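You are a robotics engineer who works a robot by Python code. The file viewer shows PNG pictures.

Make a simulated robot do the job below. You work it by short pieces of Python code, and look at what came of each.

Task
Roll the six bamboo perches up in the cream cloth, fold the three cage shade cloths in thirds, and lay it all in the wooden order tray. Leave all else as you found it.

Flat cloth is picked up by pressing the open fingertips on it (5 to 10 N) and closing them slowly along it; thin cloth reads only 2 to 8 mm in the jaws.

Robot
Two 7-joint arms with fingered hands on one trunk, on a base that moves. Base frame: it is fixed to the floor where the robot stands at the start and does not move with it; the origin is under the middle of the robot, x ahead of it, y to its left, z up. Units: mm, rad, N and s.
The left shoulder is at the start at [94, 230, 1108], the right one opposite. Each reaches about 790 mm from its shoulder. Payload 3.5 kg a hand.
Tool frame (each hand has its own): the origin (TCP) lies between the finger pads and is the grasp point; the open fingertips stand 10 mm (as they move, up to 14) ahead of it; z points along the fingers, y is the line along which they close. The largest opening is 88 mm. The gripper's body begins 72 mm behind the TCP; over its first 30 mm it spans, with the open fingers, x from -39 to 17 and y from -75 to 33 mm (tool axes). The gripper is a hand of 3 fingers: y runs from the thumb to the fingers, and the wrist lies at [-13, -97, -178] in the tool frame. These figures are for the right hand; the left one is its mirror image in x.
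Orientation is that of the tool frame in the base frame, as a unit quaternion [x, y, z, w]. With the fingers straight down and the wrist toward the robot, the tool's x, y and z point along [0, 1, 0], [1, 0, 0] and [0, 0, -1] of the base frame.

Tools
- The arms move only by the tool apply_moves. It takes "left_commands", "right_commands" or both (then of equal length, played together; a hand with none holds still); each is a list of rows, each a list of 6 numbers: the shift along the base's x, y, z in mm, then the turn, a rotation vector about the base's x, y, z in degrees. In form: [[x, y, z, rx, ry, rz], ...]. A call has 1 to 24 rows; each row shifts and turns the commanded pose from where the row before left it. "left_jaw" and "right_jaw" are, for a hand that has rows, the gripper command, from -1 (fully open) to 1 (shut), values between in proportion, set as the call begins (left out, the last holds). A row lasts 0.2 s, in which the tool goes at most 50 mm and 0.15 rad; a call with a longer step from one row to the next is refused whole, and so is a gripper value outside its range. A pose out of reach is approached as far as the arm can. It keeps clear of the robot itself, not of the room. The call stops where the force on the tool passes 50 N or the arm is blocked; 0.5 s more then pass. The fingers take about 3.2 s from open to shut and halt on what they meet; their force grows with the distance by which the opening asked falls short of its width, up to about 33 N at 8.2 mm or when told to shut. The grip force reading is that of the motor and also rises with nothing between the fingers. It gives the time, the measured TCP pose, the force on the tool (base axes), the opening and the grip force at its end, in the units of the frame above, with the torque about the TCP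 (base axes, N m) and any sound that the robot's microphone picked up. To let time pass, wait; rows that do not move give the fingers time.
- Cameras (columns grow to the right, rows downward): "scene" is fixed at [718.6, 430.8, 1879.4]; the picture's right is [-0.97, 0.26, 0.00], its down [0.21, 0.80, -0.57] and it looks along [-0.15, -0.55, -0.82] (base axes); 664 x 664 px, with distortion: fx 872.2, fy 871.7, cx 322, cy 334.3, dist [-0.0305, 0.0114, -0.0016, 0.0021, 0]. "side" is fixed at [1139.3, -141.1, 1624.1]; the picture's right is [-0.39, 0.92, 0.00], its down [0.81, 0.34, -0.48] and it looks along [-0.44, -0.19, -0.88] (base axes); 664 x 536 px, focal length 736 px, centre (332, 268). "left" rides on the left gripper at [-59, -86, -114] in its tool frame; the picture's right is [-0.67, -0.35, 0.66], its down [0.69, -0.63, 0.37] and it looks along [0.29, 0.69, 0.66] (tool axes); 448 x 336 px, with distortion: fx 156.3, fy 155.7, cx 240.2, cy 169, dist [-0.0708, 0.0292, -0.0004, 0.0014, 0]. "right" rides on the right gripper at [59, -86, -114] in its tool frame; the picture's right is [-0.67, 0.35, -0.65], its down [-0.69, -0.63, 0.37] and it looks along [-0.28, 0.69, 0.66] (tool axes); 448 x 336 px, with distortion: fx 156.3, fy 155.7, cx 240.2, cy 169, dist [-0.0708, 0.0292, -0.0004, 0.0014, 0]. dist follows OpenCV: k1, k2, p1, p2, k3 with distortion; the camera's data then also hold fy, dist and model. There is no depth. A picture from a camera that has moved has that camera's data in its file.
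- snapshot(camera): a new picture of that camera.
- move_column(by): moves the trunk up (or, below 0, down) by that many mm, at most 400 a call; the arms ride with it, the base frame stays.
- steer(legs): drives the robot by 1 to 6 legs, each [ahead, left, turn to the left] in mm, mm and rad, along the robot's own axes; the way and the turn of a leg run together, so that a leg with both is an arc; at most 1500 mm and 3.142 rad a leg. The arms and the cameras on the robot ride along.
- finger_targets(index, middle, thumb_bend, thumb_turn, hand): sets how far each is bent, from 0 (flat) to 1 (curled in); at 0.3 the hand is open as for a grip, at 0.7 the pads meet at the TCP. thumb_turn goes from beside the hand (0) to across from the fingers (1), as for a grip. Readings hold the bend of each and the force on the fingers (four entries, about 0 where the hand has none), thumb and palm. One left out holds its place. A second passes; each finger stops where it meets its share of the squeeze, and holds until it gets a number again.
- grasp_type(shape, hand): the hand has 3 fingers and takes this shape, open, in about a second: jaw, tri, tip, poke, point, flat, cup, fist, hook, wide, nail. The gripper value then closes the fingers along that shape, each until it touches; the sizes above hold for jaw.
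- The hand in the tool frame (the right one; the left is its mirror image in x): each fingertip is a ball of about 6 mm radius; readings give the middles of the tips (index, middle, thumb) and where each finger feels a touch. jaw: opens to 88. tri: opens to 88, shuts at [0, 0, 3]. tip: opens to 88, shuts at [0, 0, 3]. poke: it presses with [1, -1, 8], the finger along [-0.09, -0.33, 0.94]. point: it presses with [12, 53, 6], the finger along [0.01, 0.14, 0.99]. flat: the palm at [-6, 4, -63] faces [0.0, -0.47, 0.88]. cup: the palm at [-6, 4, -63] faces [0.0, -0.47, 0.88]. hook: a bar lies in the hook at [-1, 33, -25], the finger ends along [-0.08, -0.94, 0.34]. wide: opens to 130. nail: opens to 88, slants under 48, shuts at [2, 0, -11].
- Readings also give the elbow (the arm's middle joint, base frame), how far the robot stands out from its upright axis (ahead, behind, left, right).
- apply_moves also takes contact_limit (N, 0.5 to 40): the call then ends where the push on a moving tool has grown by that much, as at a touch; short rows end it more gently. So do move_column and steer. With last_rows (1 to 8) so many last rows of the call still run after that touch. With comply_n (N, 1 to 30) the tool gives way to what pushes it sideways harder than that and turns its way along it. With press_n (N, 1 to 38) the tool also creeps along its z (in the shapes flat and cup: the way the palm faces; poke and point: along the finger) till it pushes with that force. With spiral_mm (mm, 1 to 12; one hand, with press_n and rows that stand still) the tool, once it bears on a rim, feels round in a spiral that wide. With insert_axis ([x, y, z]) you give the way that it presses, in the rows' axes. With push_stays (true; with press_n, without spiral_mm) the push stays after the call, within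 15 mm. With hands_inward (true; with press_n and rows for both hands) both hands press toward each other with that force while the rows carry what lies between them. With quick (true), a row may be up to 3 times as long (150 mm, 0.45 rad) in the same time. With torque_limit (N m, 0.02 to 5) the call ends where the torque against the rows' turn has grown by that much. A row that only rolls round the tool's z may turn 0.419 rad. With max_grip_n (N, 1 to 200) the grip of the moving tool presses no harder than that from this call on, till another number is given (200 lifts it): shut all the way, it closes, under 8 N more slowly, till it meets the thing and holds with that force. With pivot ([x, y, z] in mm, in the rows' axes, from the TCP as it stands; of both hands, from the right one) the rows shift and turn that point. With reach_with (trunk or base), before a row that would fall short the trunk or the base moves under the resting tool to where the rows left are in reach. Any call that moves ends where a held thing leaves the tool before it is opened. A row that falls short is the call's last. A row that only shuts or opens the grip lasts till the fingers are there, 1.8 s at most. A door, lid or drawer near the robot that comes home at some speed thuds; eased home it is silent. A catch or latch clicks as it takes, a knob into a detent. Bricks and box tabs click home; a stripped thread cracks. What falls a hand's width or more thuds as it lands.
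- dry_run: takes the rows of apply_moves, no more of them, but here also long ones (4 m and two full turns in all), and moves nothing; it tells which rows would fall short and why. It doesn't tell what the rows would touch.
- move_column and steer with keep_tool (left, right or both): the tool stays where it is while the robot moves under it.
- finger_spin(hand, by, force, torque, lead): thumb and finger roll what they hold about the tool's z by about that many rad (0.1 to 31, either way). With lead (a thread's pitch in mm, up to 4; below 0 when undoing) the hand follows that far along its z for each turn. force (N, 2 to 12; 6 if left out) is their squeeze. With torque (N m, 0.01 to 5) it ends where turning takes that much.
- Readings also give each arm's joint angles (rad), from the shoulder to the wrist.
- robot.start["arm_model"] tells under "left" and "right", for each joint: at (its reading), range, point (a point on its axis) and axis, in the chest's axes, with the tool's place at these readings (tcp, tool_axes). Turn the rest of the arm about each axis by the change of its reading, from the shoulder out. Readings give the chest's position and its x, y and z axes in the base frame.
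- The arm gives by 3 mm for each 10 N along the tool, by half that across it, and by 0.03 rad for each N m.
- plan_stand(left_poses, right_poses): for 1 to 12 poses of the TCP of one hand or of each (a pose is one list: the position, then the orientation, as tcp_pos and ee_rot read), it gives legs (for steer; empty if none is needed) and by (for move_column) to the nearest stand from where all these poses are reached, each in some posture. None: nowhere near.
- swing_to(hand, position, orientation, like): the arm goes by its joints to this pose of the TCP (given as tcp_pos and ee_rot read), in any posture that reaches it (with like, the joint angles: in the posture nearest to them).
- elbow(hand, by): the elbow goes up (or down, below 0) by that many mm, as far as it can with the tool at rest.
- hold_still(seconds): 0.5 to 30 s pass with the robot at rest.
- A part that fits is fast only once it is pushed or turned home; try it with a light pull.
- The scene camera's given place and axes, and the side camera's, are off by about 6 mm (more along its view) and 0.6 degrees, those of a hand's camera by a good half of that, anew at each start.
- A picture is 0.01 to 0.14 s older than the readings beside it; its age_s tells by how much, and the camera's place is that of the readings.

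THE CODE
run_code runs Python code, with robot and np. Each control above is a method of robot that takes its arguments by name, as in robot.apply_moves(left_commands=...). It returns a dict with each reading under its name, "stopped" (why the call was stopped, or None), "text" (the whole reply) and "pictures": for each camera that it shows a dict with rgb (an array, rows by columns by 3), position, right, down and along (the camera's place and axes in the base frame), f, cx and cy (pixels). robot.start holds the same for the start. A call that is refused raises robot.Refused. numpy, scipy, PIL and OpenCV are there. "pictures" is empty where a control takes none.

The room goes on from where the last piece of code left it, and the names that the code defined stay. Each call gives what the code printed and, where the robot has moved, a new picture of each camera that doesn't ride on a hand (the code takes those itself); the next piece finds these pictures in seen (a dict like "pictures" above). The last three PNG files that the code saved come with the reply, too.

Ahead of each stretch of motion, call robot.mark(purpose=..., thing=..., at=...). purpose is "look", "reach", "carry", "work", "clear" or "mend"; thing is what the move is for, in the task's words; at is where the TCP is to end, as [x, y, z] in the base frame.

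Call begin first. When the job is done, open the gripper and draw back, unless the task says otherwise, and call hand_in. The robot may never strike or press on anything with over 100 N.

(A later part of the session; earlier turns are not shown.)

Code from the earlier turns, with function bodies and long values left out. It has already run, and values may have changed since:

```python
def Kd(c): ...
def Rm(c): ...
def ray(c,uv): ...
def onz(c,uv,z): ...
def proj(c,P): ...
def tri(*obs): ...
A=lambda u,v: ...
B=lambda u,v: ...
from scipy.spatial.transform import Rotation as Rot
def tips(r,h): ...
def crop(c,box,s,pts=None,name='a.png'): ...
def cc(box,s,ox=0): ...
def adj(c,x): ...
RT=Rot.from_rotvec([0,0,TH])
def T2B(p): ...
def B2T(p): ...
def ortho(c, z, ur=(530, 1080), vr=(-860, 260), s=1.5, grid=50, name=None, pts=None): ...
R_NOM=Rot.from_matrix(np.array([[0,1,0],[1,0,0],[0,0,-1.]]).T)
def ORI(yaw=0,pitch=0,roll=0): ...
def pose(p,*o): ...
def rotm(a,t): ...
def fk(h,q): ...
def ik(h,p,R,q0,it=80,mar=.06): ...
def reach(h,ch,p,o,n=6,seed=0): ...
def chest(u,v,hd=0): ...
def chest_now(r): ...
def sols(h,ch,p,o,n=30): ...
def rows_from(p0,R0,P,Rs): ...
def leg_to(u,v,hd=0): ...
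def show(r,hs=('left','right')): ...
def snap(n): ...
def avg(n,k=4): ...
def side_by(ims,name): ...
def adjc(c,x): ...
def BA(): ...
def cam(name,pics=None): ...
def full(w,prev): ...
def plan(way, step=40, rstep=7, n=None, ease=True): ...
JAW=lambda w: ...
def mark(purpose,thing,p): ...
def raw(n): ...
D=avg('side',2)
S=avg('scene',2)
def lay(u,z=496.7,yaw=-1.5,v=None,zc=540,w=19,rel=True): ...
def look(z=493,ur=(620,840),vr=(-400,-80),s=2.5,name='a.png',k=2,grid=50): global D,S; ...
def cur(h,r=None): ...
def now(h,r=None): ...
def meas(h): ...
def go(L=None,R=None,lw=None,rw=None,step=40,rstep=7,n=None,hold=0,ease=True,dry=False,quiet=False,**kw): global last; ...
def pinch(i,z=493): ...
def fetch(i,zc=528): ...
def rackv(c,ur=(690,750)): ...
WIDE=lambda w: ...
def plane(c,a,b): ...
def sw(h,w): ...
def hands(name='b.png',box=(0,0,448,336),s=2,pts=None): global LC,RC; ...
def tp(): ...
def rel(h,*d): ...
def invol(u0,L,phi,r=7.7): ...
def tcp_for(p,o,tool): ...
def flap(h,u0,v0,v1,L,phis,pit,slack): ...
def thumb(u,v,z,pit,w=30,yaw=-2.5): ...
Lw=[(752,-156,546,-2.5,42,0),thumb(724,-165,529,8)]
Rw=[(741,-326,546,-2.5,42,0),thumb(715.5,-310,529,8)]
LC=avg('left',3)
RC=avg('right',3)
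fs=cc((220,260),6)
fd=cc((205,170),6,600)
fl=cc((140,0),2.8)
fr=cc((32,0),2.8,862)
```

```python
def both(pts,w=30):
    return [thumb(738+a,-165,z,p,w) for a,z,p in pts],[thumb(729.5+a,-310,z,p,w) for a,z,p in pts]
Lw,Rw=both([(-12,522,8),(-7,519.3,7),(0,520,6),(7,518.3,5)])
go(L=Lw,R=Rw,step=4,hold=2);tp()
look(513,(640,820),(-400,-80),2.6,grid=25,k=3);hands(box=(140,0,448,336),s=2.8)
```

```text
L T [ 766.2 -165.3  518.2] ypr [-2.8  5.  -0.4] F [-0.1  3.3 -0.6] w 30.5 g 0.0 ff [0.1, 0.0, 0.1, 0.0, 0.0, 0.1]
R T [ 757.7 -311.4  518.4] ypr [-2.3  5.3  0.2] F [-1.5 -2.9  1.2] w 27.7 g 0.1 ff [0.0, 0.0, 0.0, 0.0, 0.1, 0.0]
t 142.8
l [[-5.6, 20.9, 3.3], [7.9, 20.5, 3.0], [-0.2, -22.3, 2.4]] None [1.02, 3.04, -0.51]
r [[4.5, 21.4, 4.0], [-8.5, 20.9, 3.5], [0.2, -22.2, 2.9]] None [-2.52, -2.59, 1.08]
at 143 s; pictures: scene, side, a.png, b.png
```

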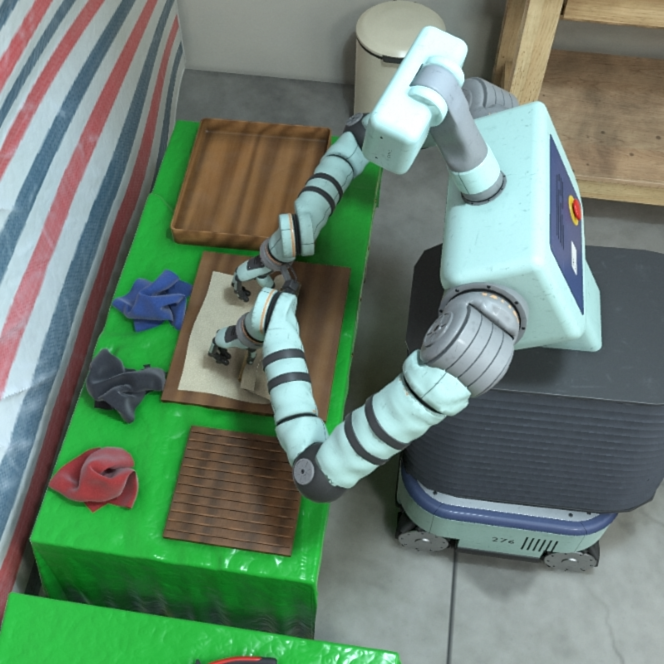

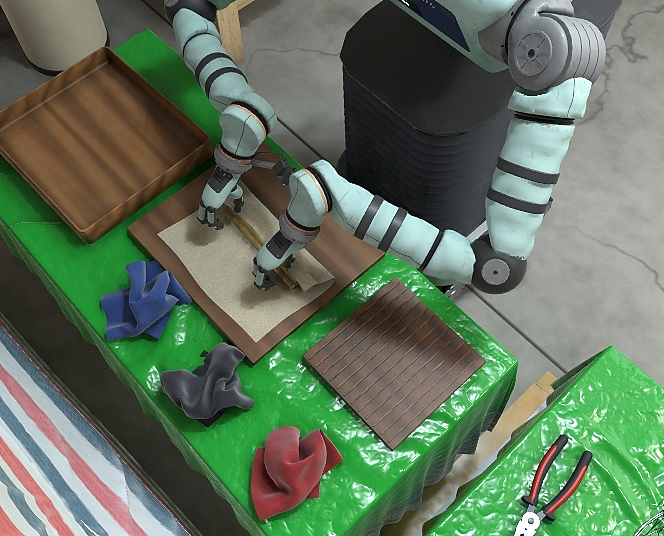

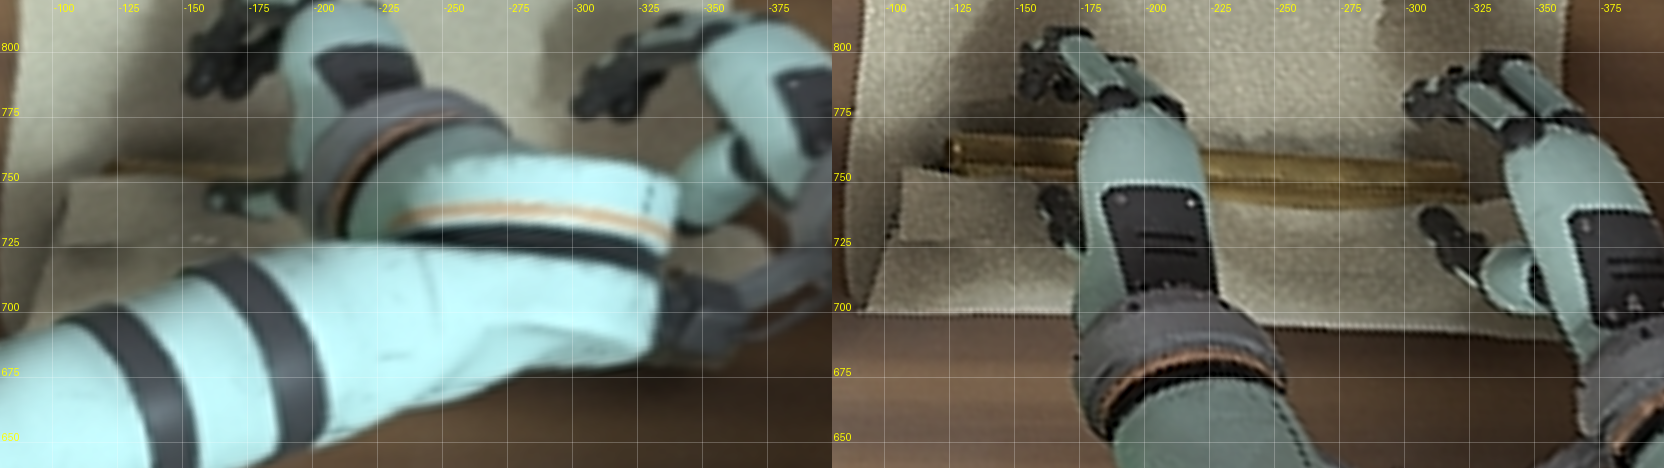

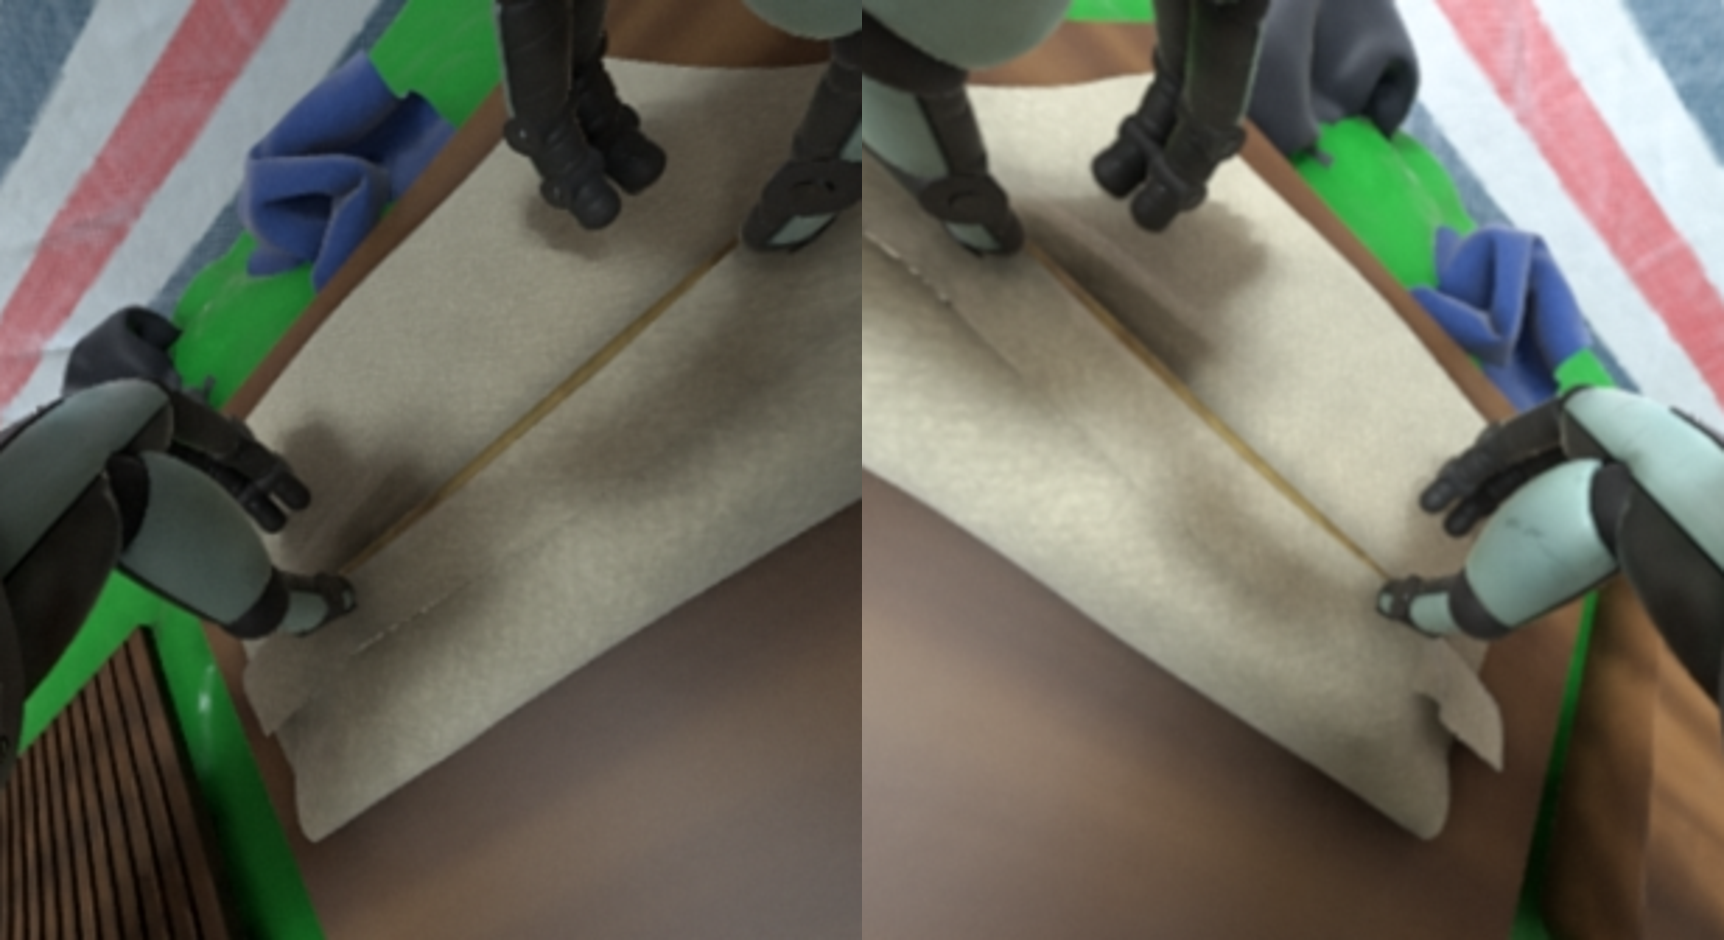

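```python
o=(25,-40,0);Z=lambda o:B2T(ORI(*o).apply([0,0,1]));Y=lambda o:B2T(ORI(*o).apply([0,1,0]))
pc=np.array([719.5,-375,510.]);g=tcp_for(pc,o,(0,0,3))
mark('mend','cream cloth',g)
Rw=[(750,-335,540,5,-5,0),(712,-392,545,20,-30,0),(*(g-26*Z(o)),*o)]
Lw=[(775,-150,538,-2.5,3,0),(790,-130,542,-2.5,0,0),(795,-125,542,-2.5,0,0)]
go(L=Lw,R=Rw,dry=True)
go(L=Lw,R=Rw,rw=24,step=22,rstep=6);tp()
look(510,(640,820),(-420,-80),2.4,grid=25,k=3)
RC=avg('right',2);LC=avg('left',2);side_by([crop(RC,(110,90,310,290),4.5,proj(RC,T2B([pc,(713.6,-381.4,510.7)])),None),crop(LC,(248,0,448,200),4.5,proj(LC,T2B([pc,(713.6,-381.4,510.7)])),None)],'b.png')
```

```text
9 every row is in reach
left fingertips at the last pose, as now bent (base frame): [[695.0, -445.0, 538.0], [701.0, -433.0, 538.0], [658.0, -422.0, 539.0]]
right fingertips at the last pose, as now bent (base frame): [[509.0, -628.0, 543.0], [509.0, -642.0, 543.0], [476.0, -633.0, 516.0]]
L T [ 794.9 -124.6  540.8] ypr [-2.5 -0.1 -0.2] F [ 0.2  0.7 -0.8] w 30.5 g 0.1 ff [0.0, 0.0, 0.0, 0.0, 0.0, 0.0]
R T [ 703.6 -384.   532.4] ypr [ 25.  -39.8  -0.4] F [ 1.9  0.6 -0.3] w 24.4 g 0.0 ff [0.0, 0.0, 0.1, 0.0, 0.1, 0.0]
t 146.1
l [[-5.6, 20.9, 3.3], [7.9, 20.5, 3.0], [-0.2, -22.3, 2.4]] None None
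r [[5.3, 18.2, 2.2], [-8.5, 17.7, 3.3], [0.0, -19.3, 2.6]] None None
at 146 s; pictures: scene, side, a.png, b.png
```

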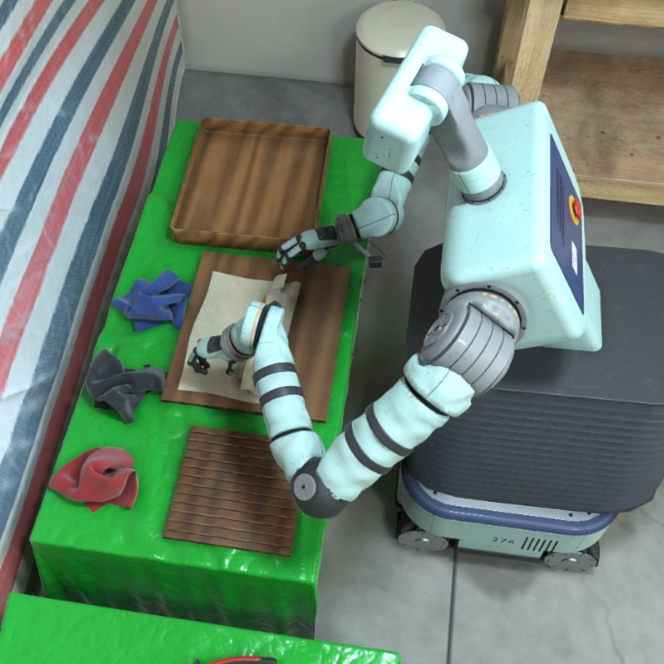

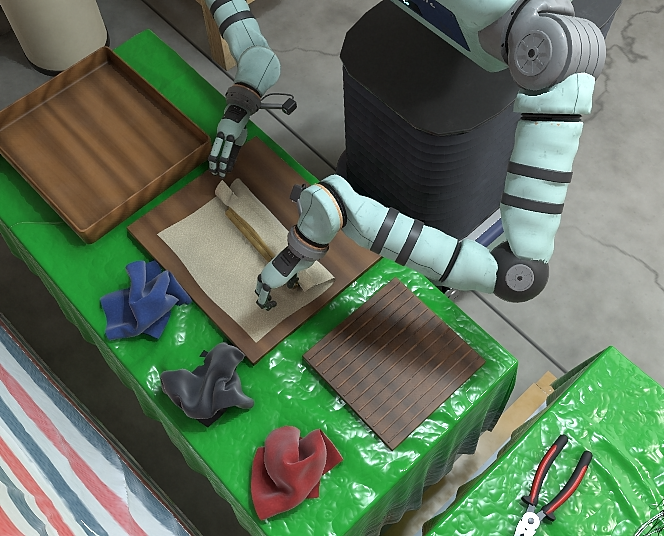

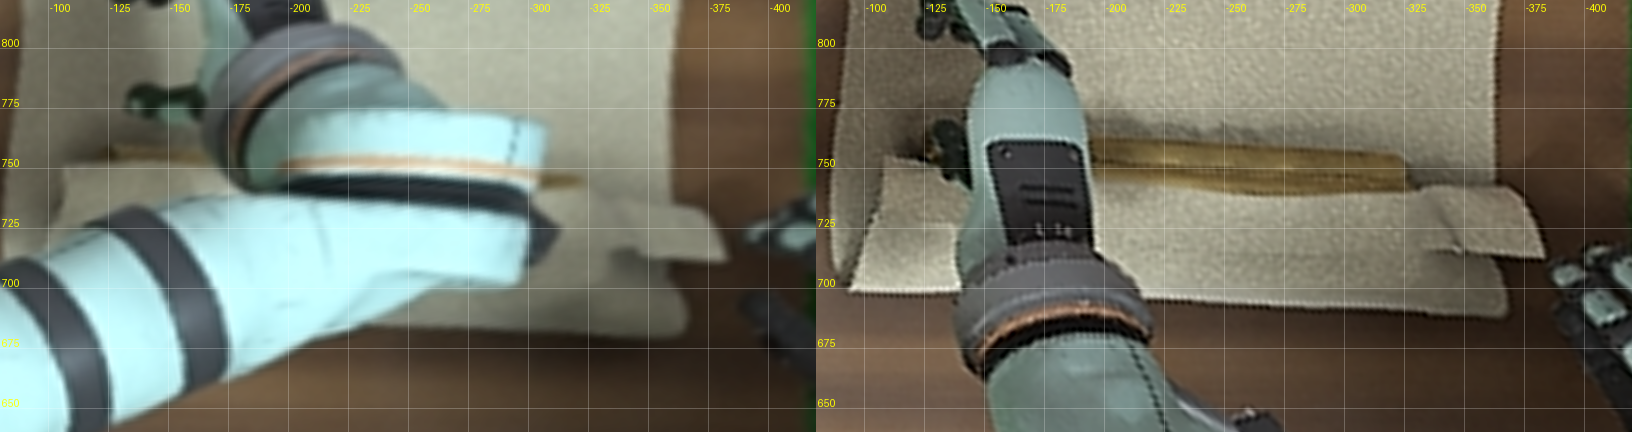

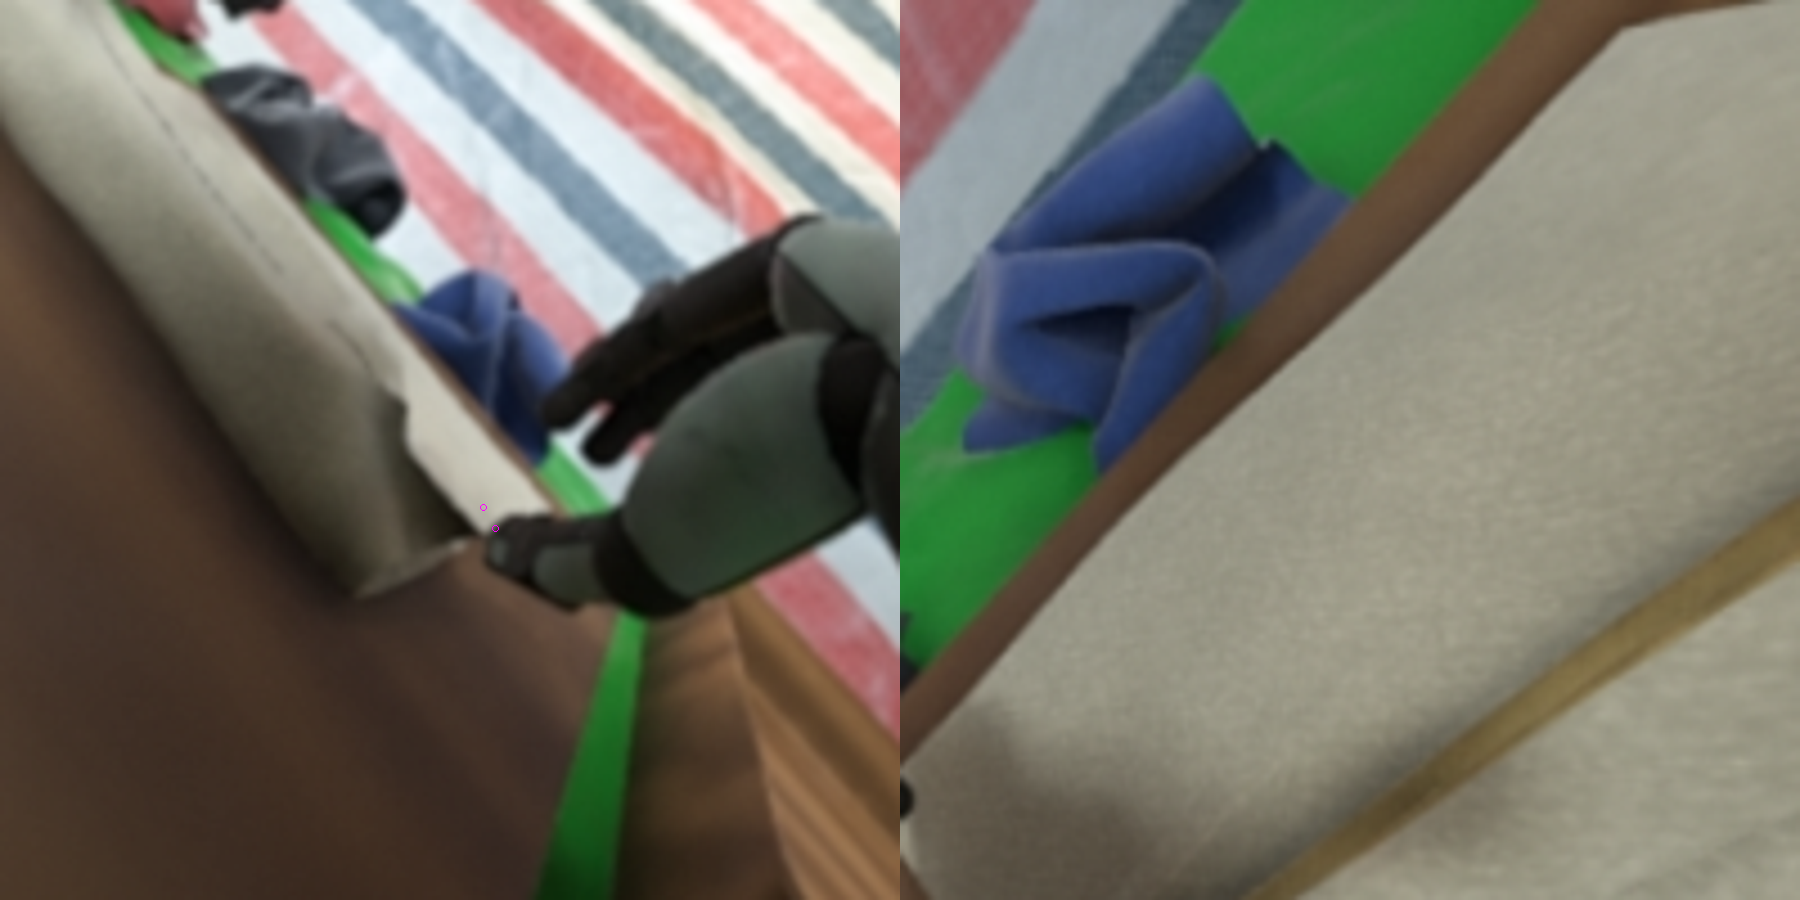

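```python
go(R=[(*g,*o)],step=8)
RC=snap('right');i1=crop(RC,(110,90,310,290),4,proj(RC,T2B([pc])),None)
go(R=[(*g,*o)],rw=0,n=1,hold=4,ease=False,max_grip_n=8);tp()
RC=snap('right');side_by([i1,crop(RC,(110,90,310,290),4,None,None)],'b.png')
look(510,(640,820),(-420,-80),2.4,grid=25,k=2)
```

```text
R T [ 718.6 -376.4  512.2] ypr [ 24.9 -39.7  -0.3] F [2.  1.1 0.5] w 24.4 g 0.0 ff [0.1, 0.0, 0.1, 0.0, 0.0, 0.1]
t 147.2
R T [ 718.4 -376.6  512.4] ypr [ 25.  -39.8  -0.4] F [3.7 1.2 1.2] w 0.0 g 8.1 ff [0.0, 0.0, 0.1, 0.1, 0.1, 0.1]
t 150.0
l [[-5.6, 20.9, 3.3], [7.9, 20.5, 3.0], [-0.2, -22.3, 2.4]] None [0.39, 0.82, -1.19]
r [[4.0, 1.9, 3.0], [-8.1, 0.7, 5.1], [0.2, -5.1, 4.4]] None [2.89, -0.31, 1.1]
at 150 s; pictures: scene, side, b.png, a.png
```

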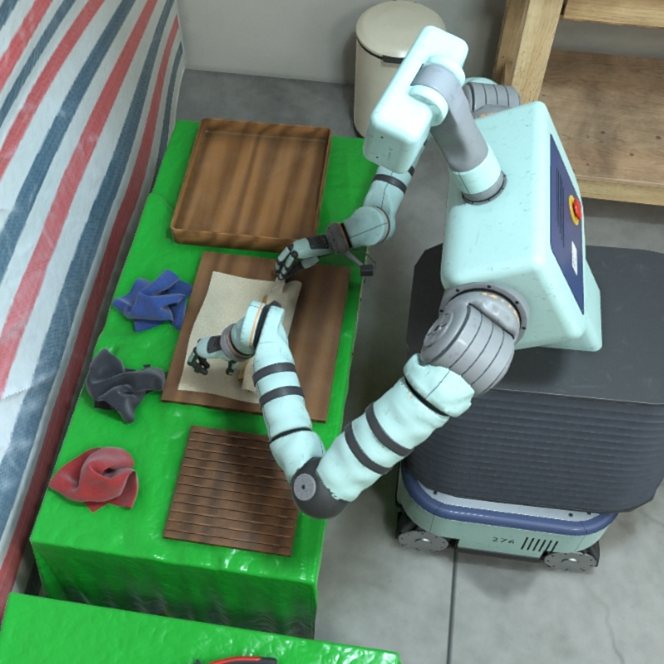

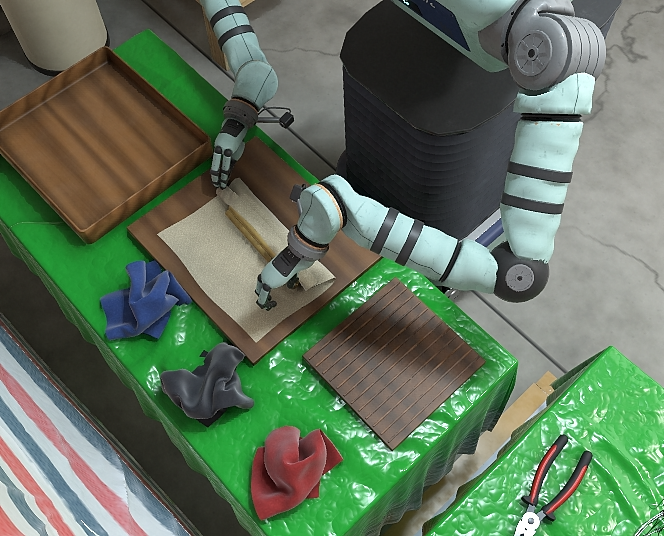

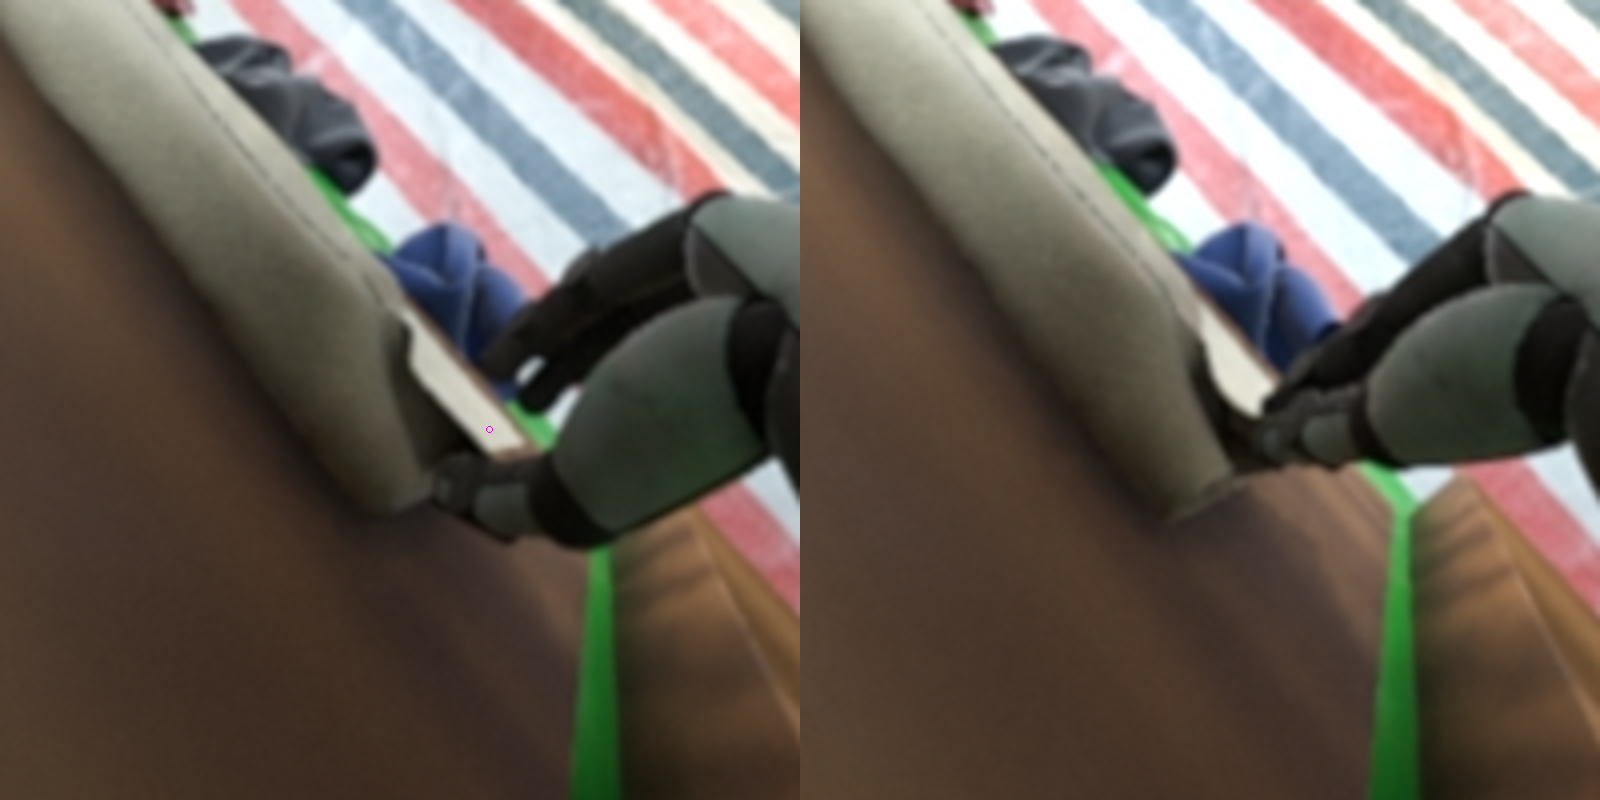

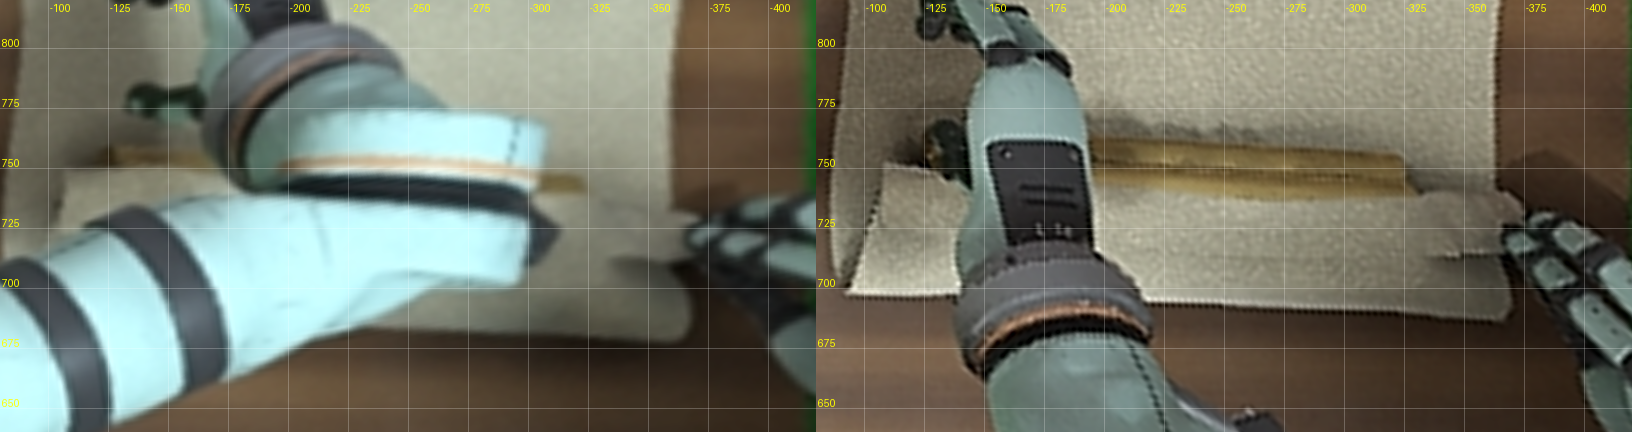

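```python
def ypr(R): return tuple((RT.inv()*R*R_NOM.inv()).as_euler('ZYX',degrees=True))
def turn(o,axis,deg): return ypr(Rot.from_rotvec(T2B(np.array(axis,float)/np.linalg.norm(axis))*np.radians(deg))*ORI(*o))
def at(p,o,tool=(0,-2,4)): return (*tcp_for(p,o,tool),*o)
go(R=[at((722,-374,522),turn(o,(0,1,0),15)),at((733,-372,533),turn(o,(0,1,0),38))],step=6,rstep=5)
look(515,(640,820),(-420,-80),2.4,grid=25,k=2)
RC=snap('right');side_by([crop(RC,(0,0,330,300),3,None,None),crop(D,(205,160,345,300),6,None,None)],'b.png')
```

```text
R T [ 735.  -373.4  537.1] ypr [19.  -4.3 14.8] F [ 1.3 -0.3 -0.5] w 0.0 g 8.4 ff [0.0, 0.0, 0.1, 0.1, 0.0, 0.1]
t 153.2
at 153 s; pictures: scene, side, a.png, b.png
```

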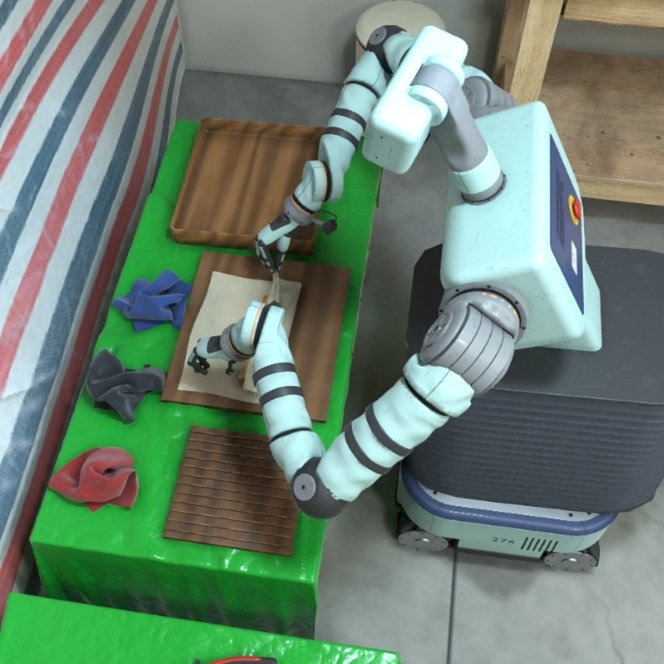

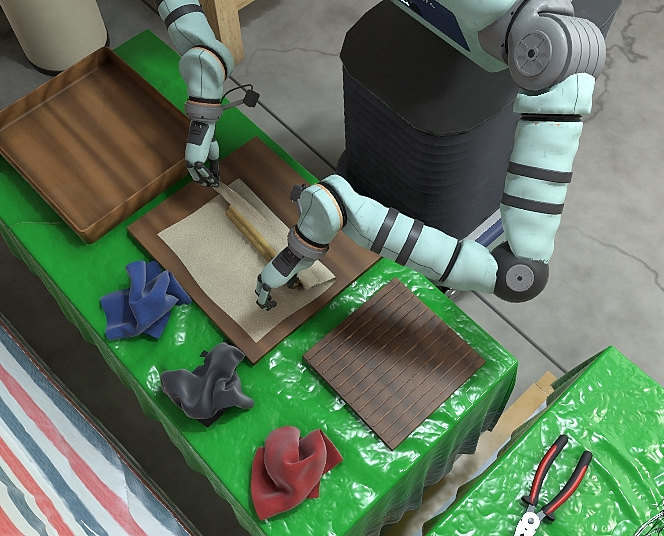

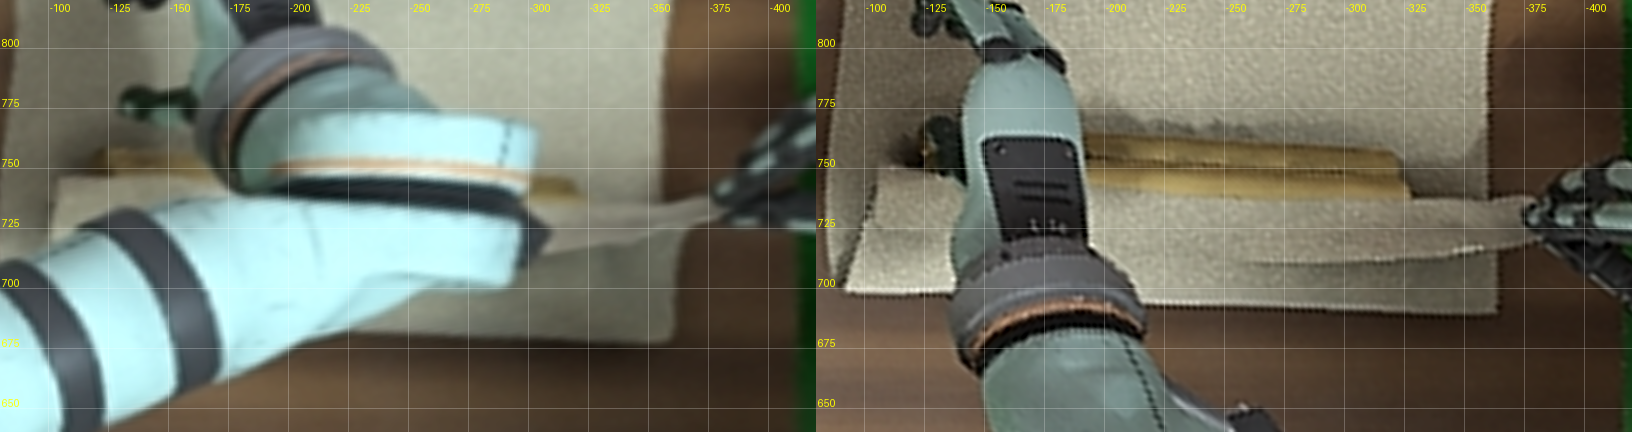

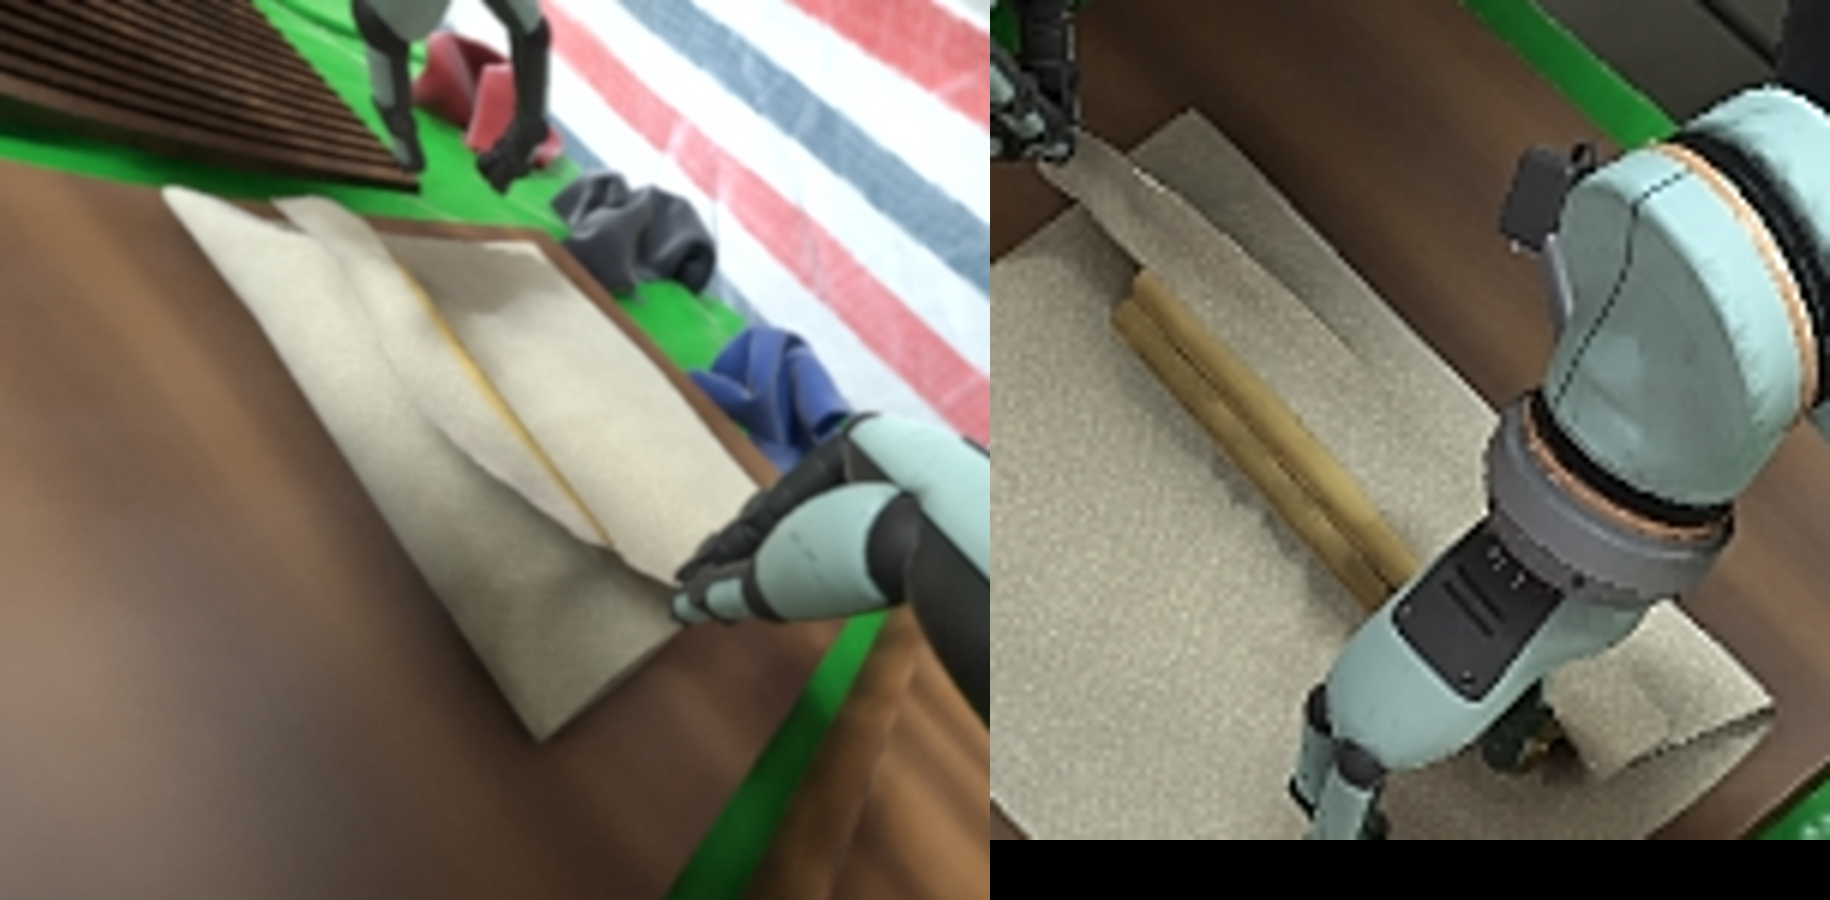

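```python
go(R=[at((748,-371,533),turn(o,(0,1,0),58)),at((763,-370,523),turn(o,(0,1,0),78))],step=6,rstep=5)
look(512,(640,820),(-420,-80),2.4,grid=25,k=2)
RC=snap('right');side_by([crop(RC,(0,0,330,300),3,None,None),crop(D,(205,160,345,300),6,None,None)],'b.png')
```

```text
R T [ 767.1 -371.2  525.3] ypr [23.2 33.4 29.7] F [ 2.2 -0.7  0.2] w 0.0 g 7.7 ff [0.0, 0.0, 0.1, 0.0, 0.0, 0.0]
t 155.8
at 157 s; pictures: scene, side, a.png, b.png
```

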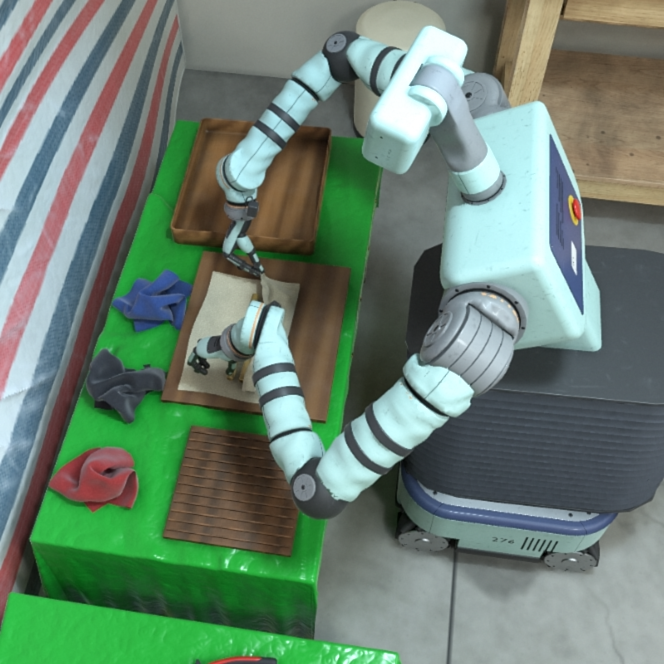

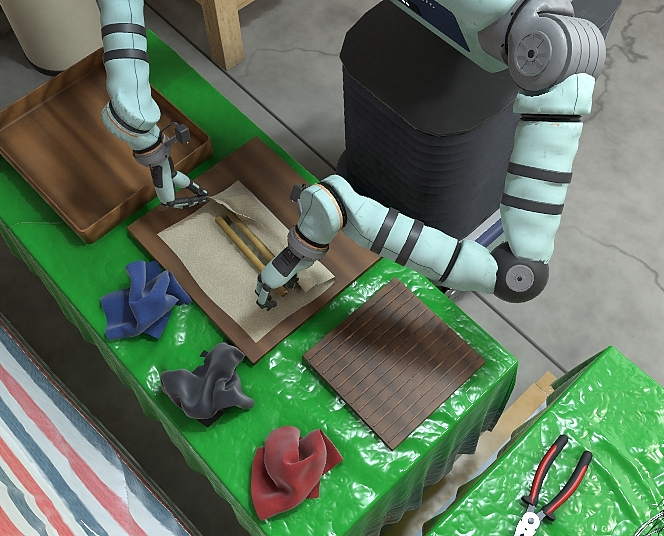

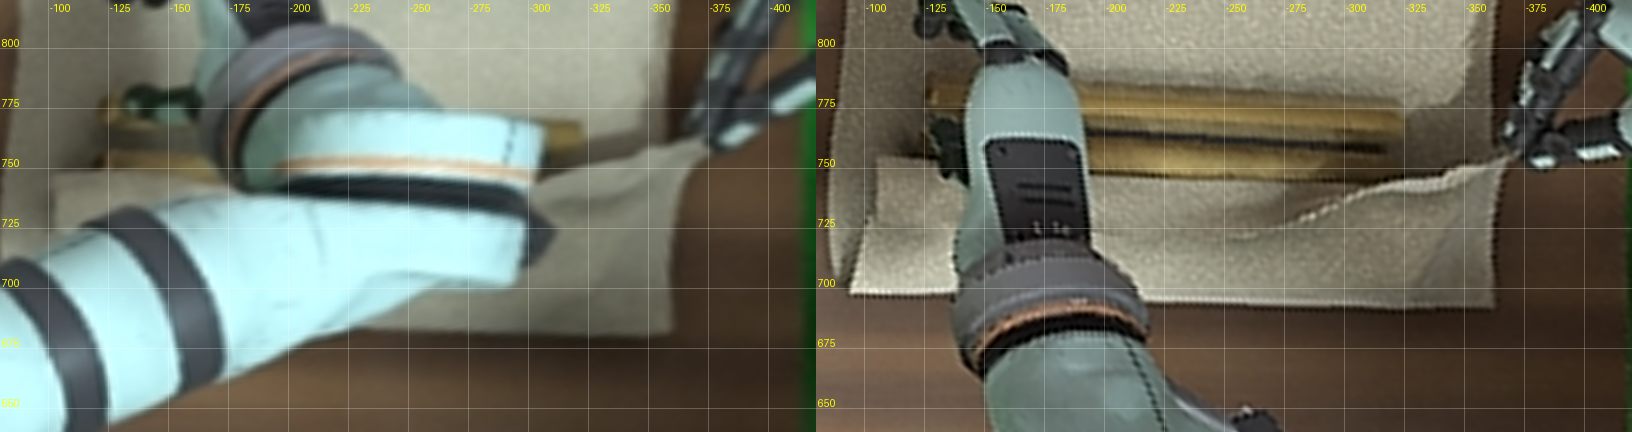

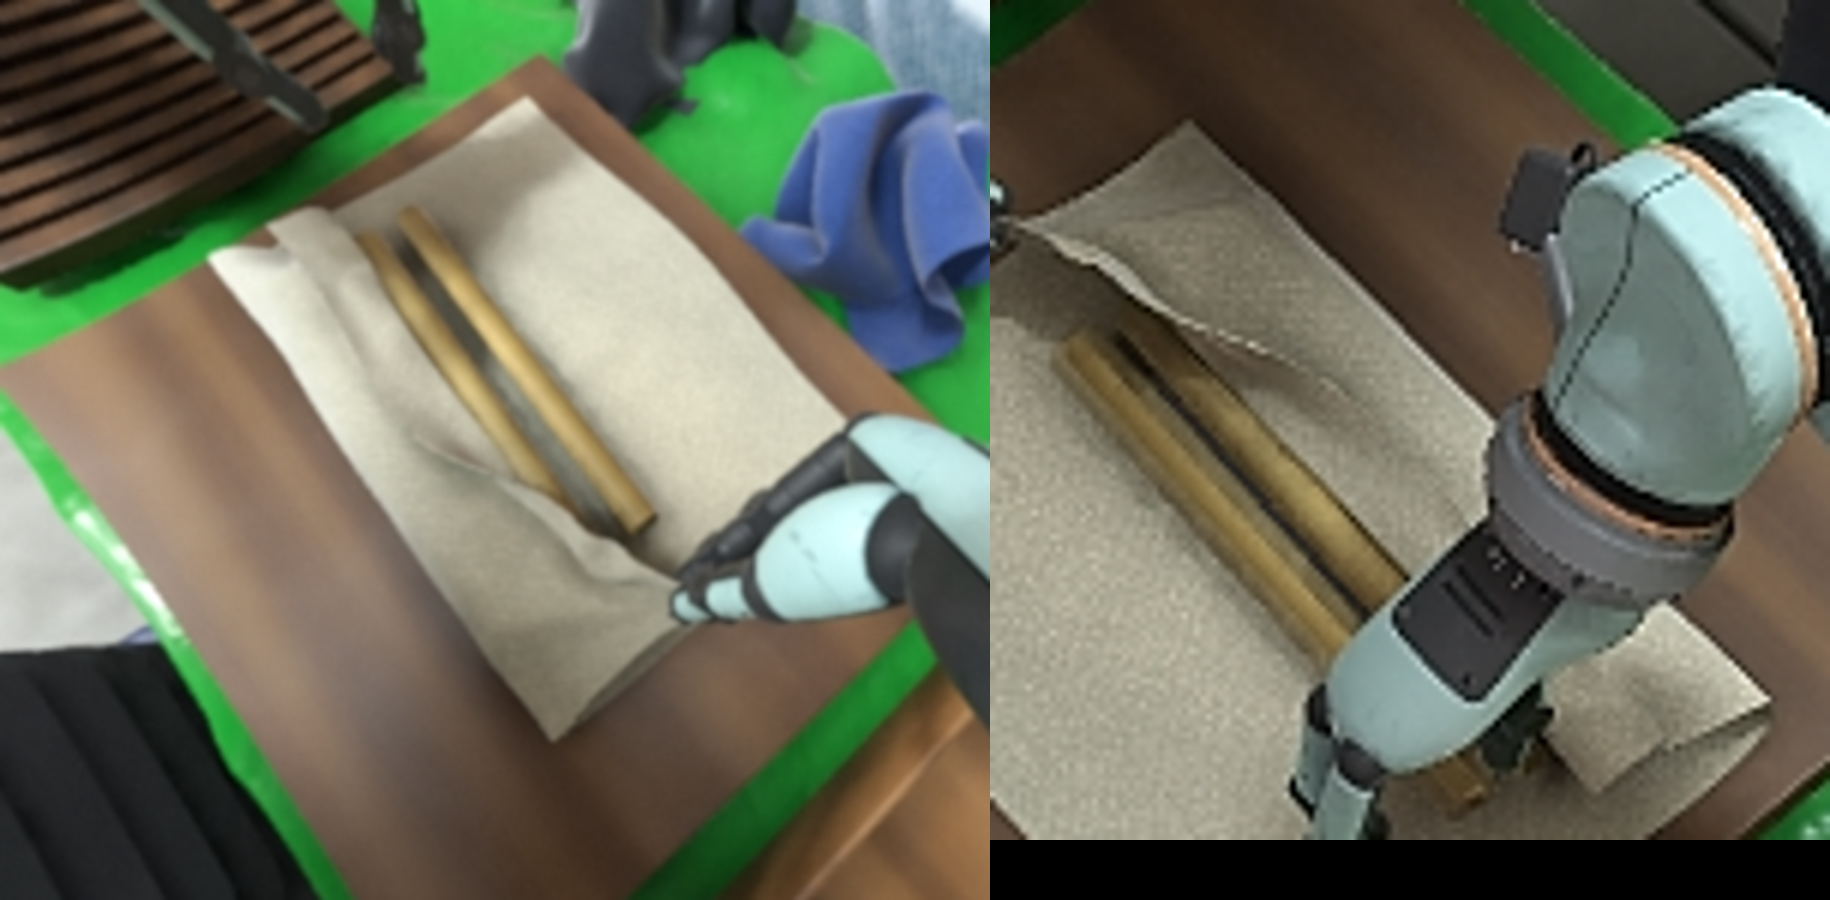

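```python
RC=avg('right',3);LC=avg('left',2);D=avg('side',4);S=avg('scene',3)
side_by([crop(RC,(55,50,155,130),8,None,None),crop(D,(285,250,345,310),10,None,None)],'a.png')
side_by([crop(LC,(140,130,448,336),3.4,None,None),crop(S,(225,355,285,410),10,None,None)],'b.png')
side_by([ortho(c,492.6,(640,820),(-400,-80),2.6,25) for c in(D,RC)],'c.png')
```

```text
at 157 s; pictures: a.png, b.png, c.png
```

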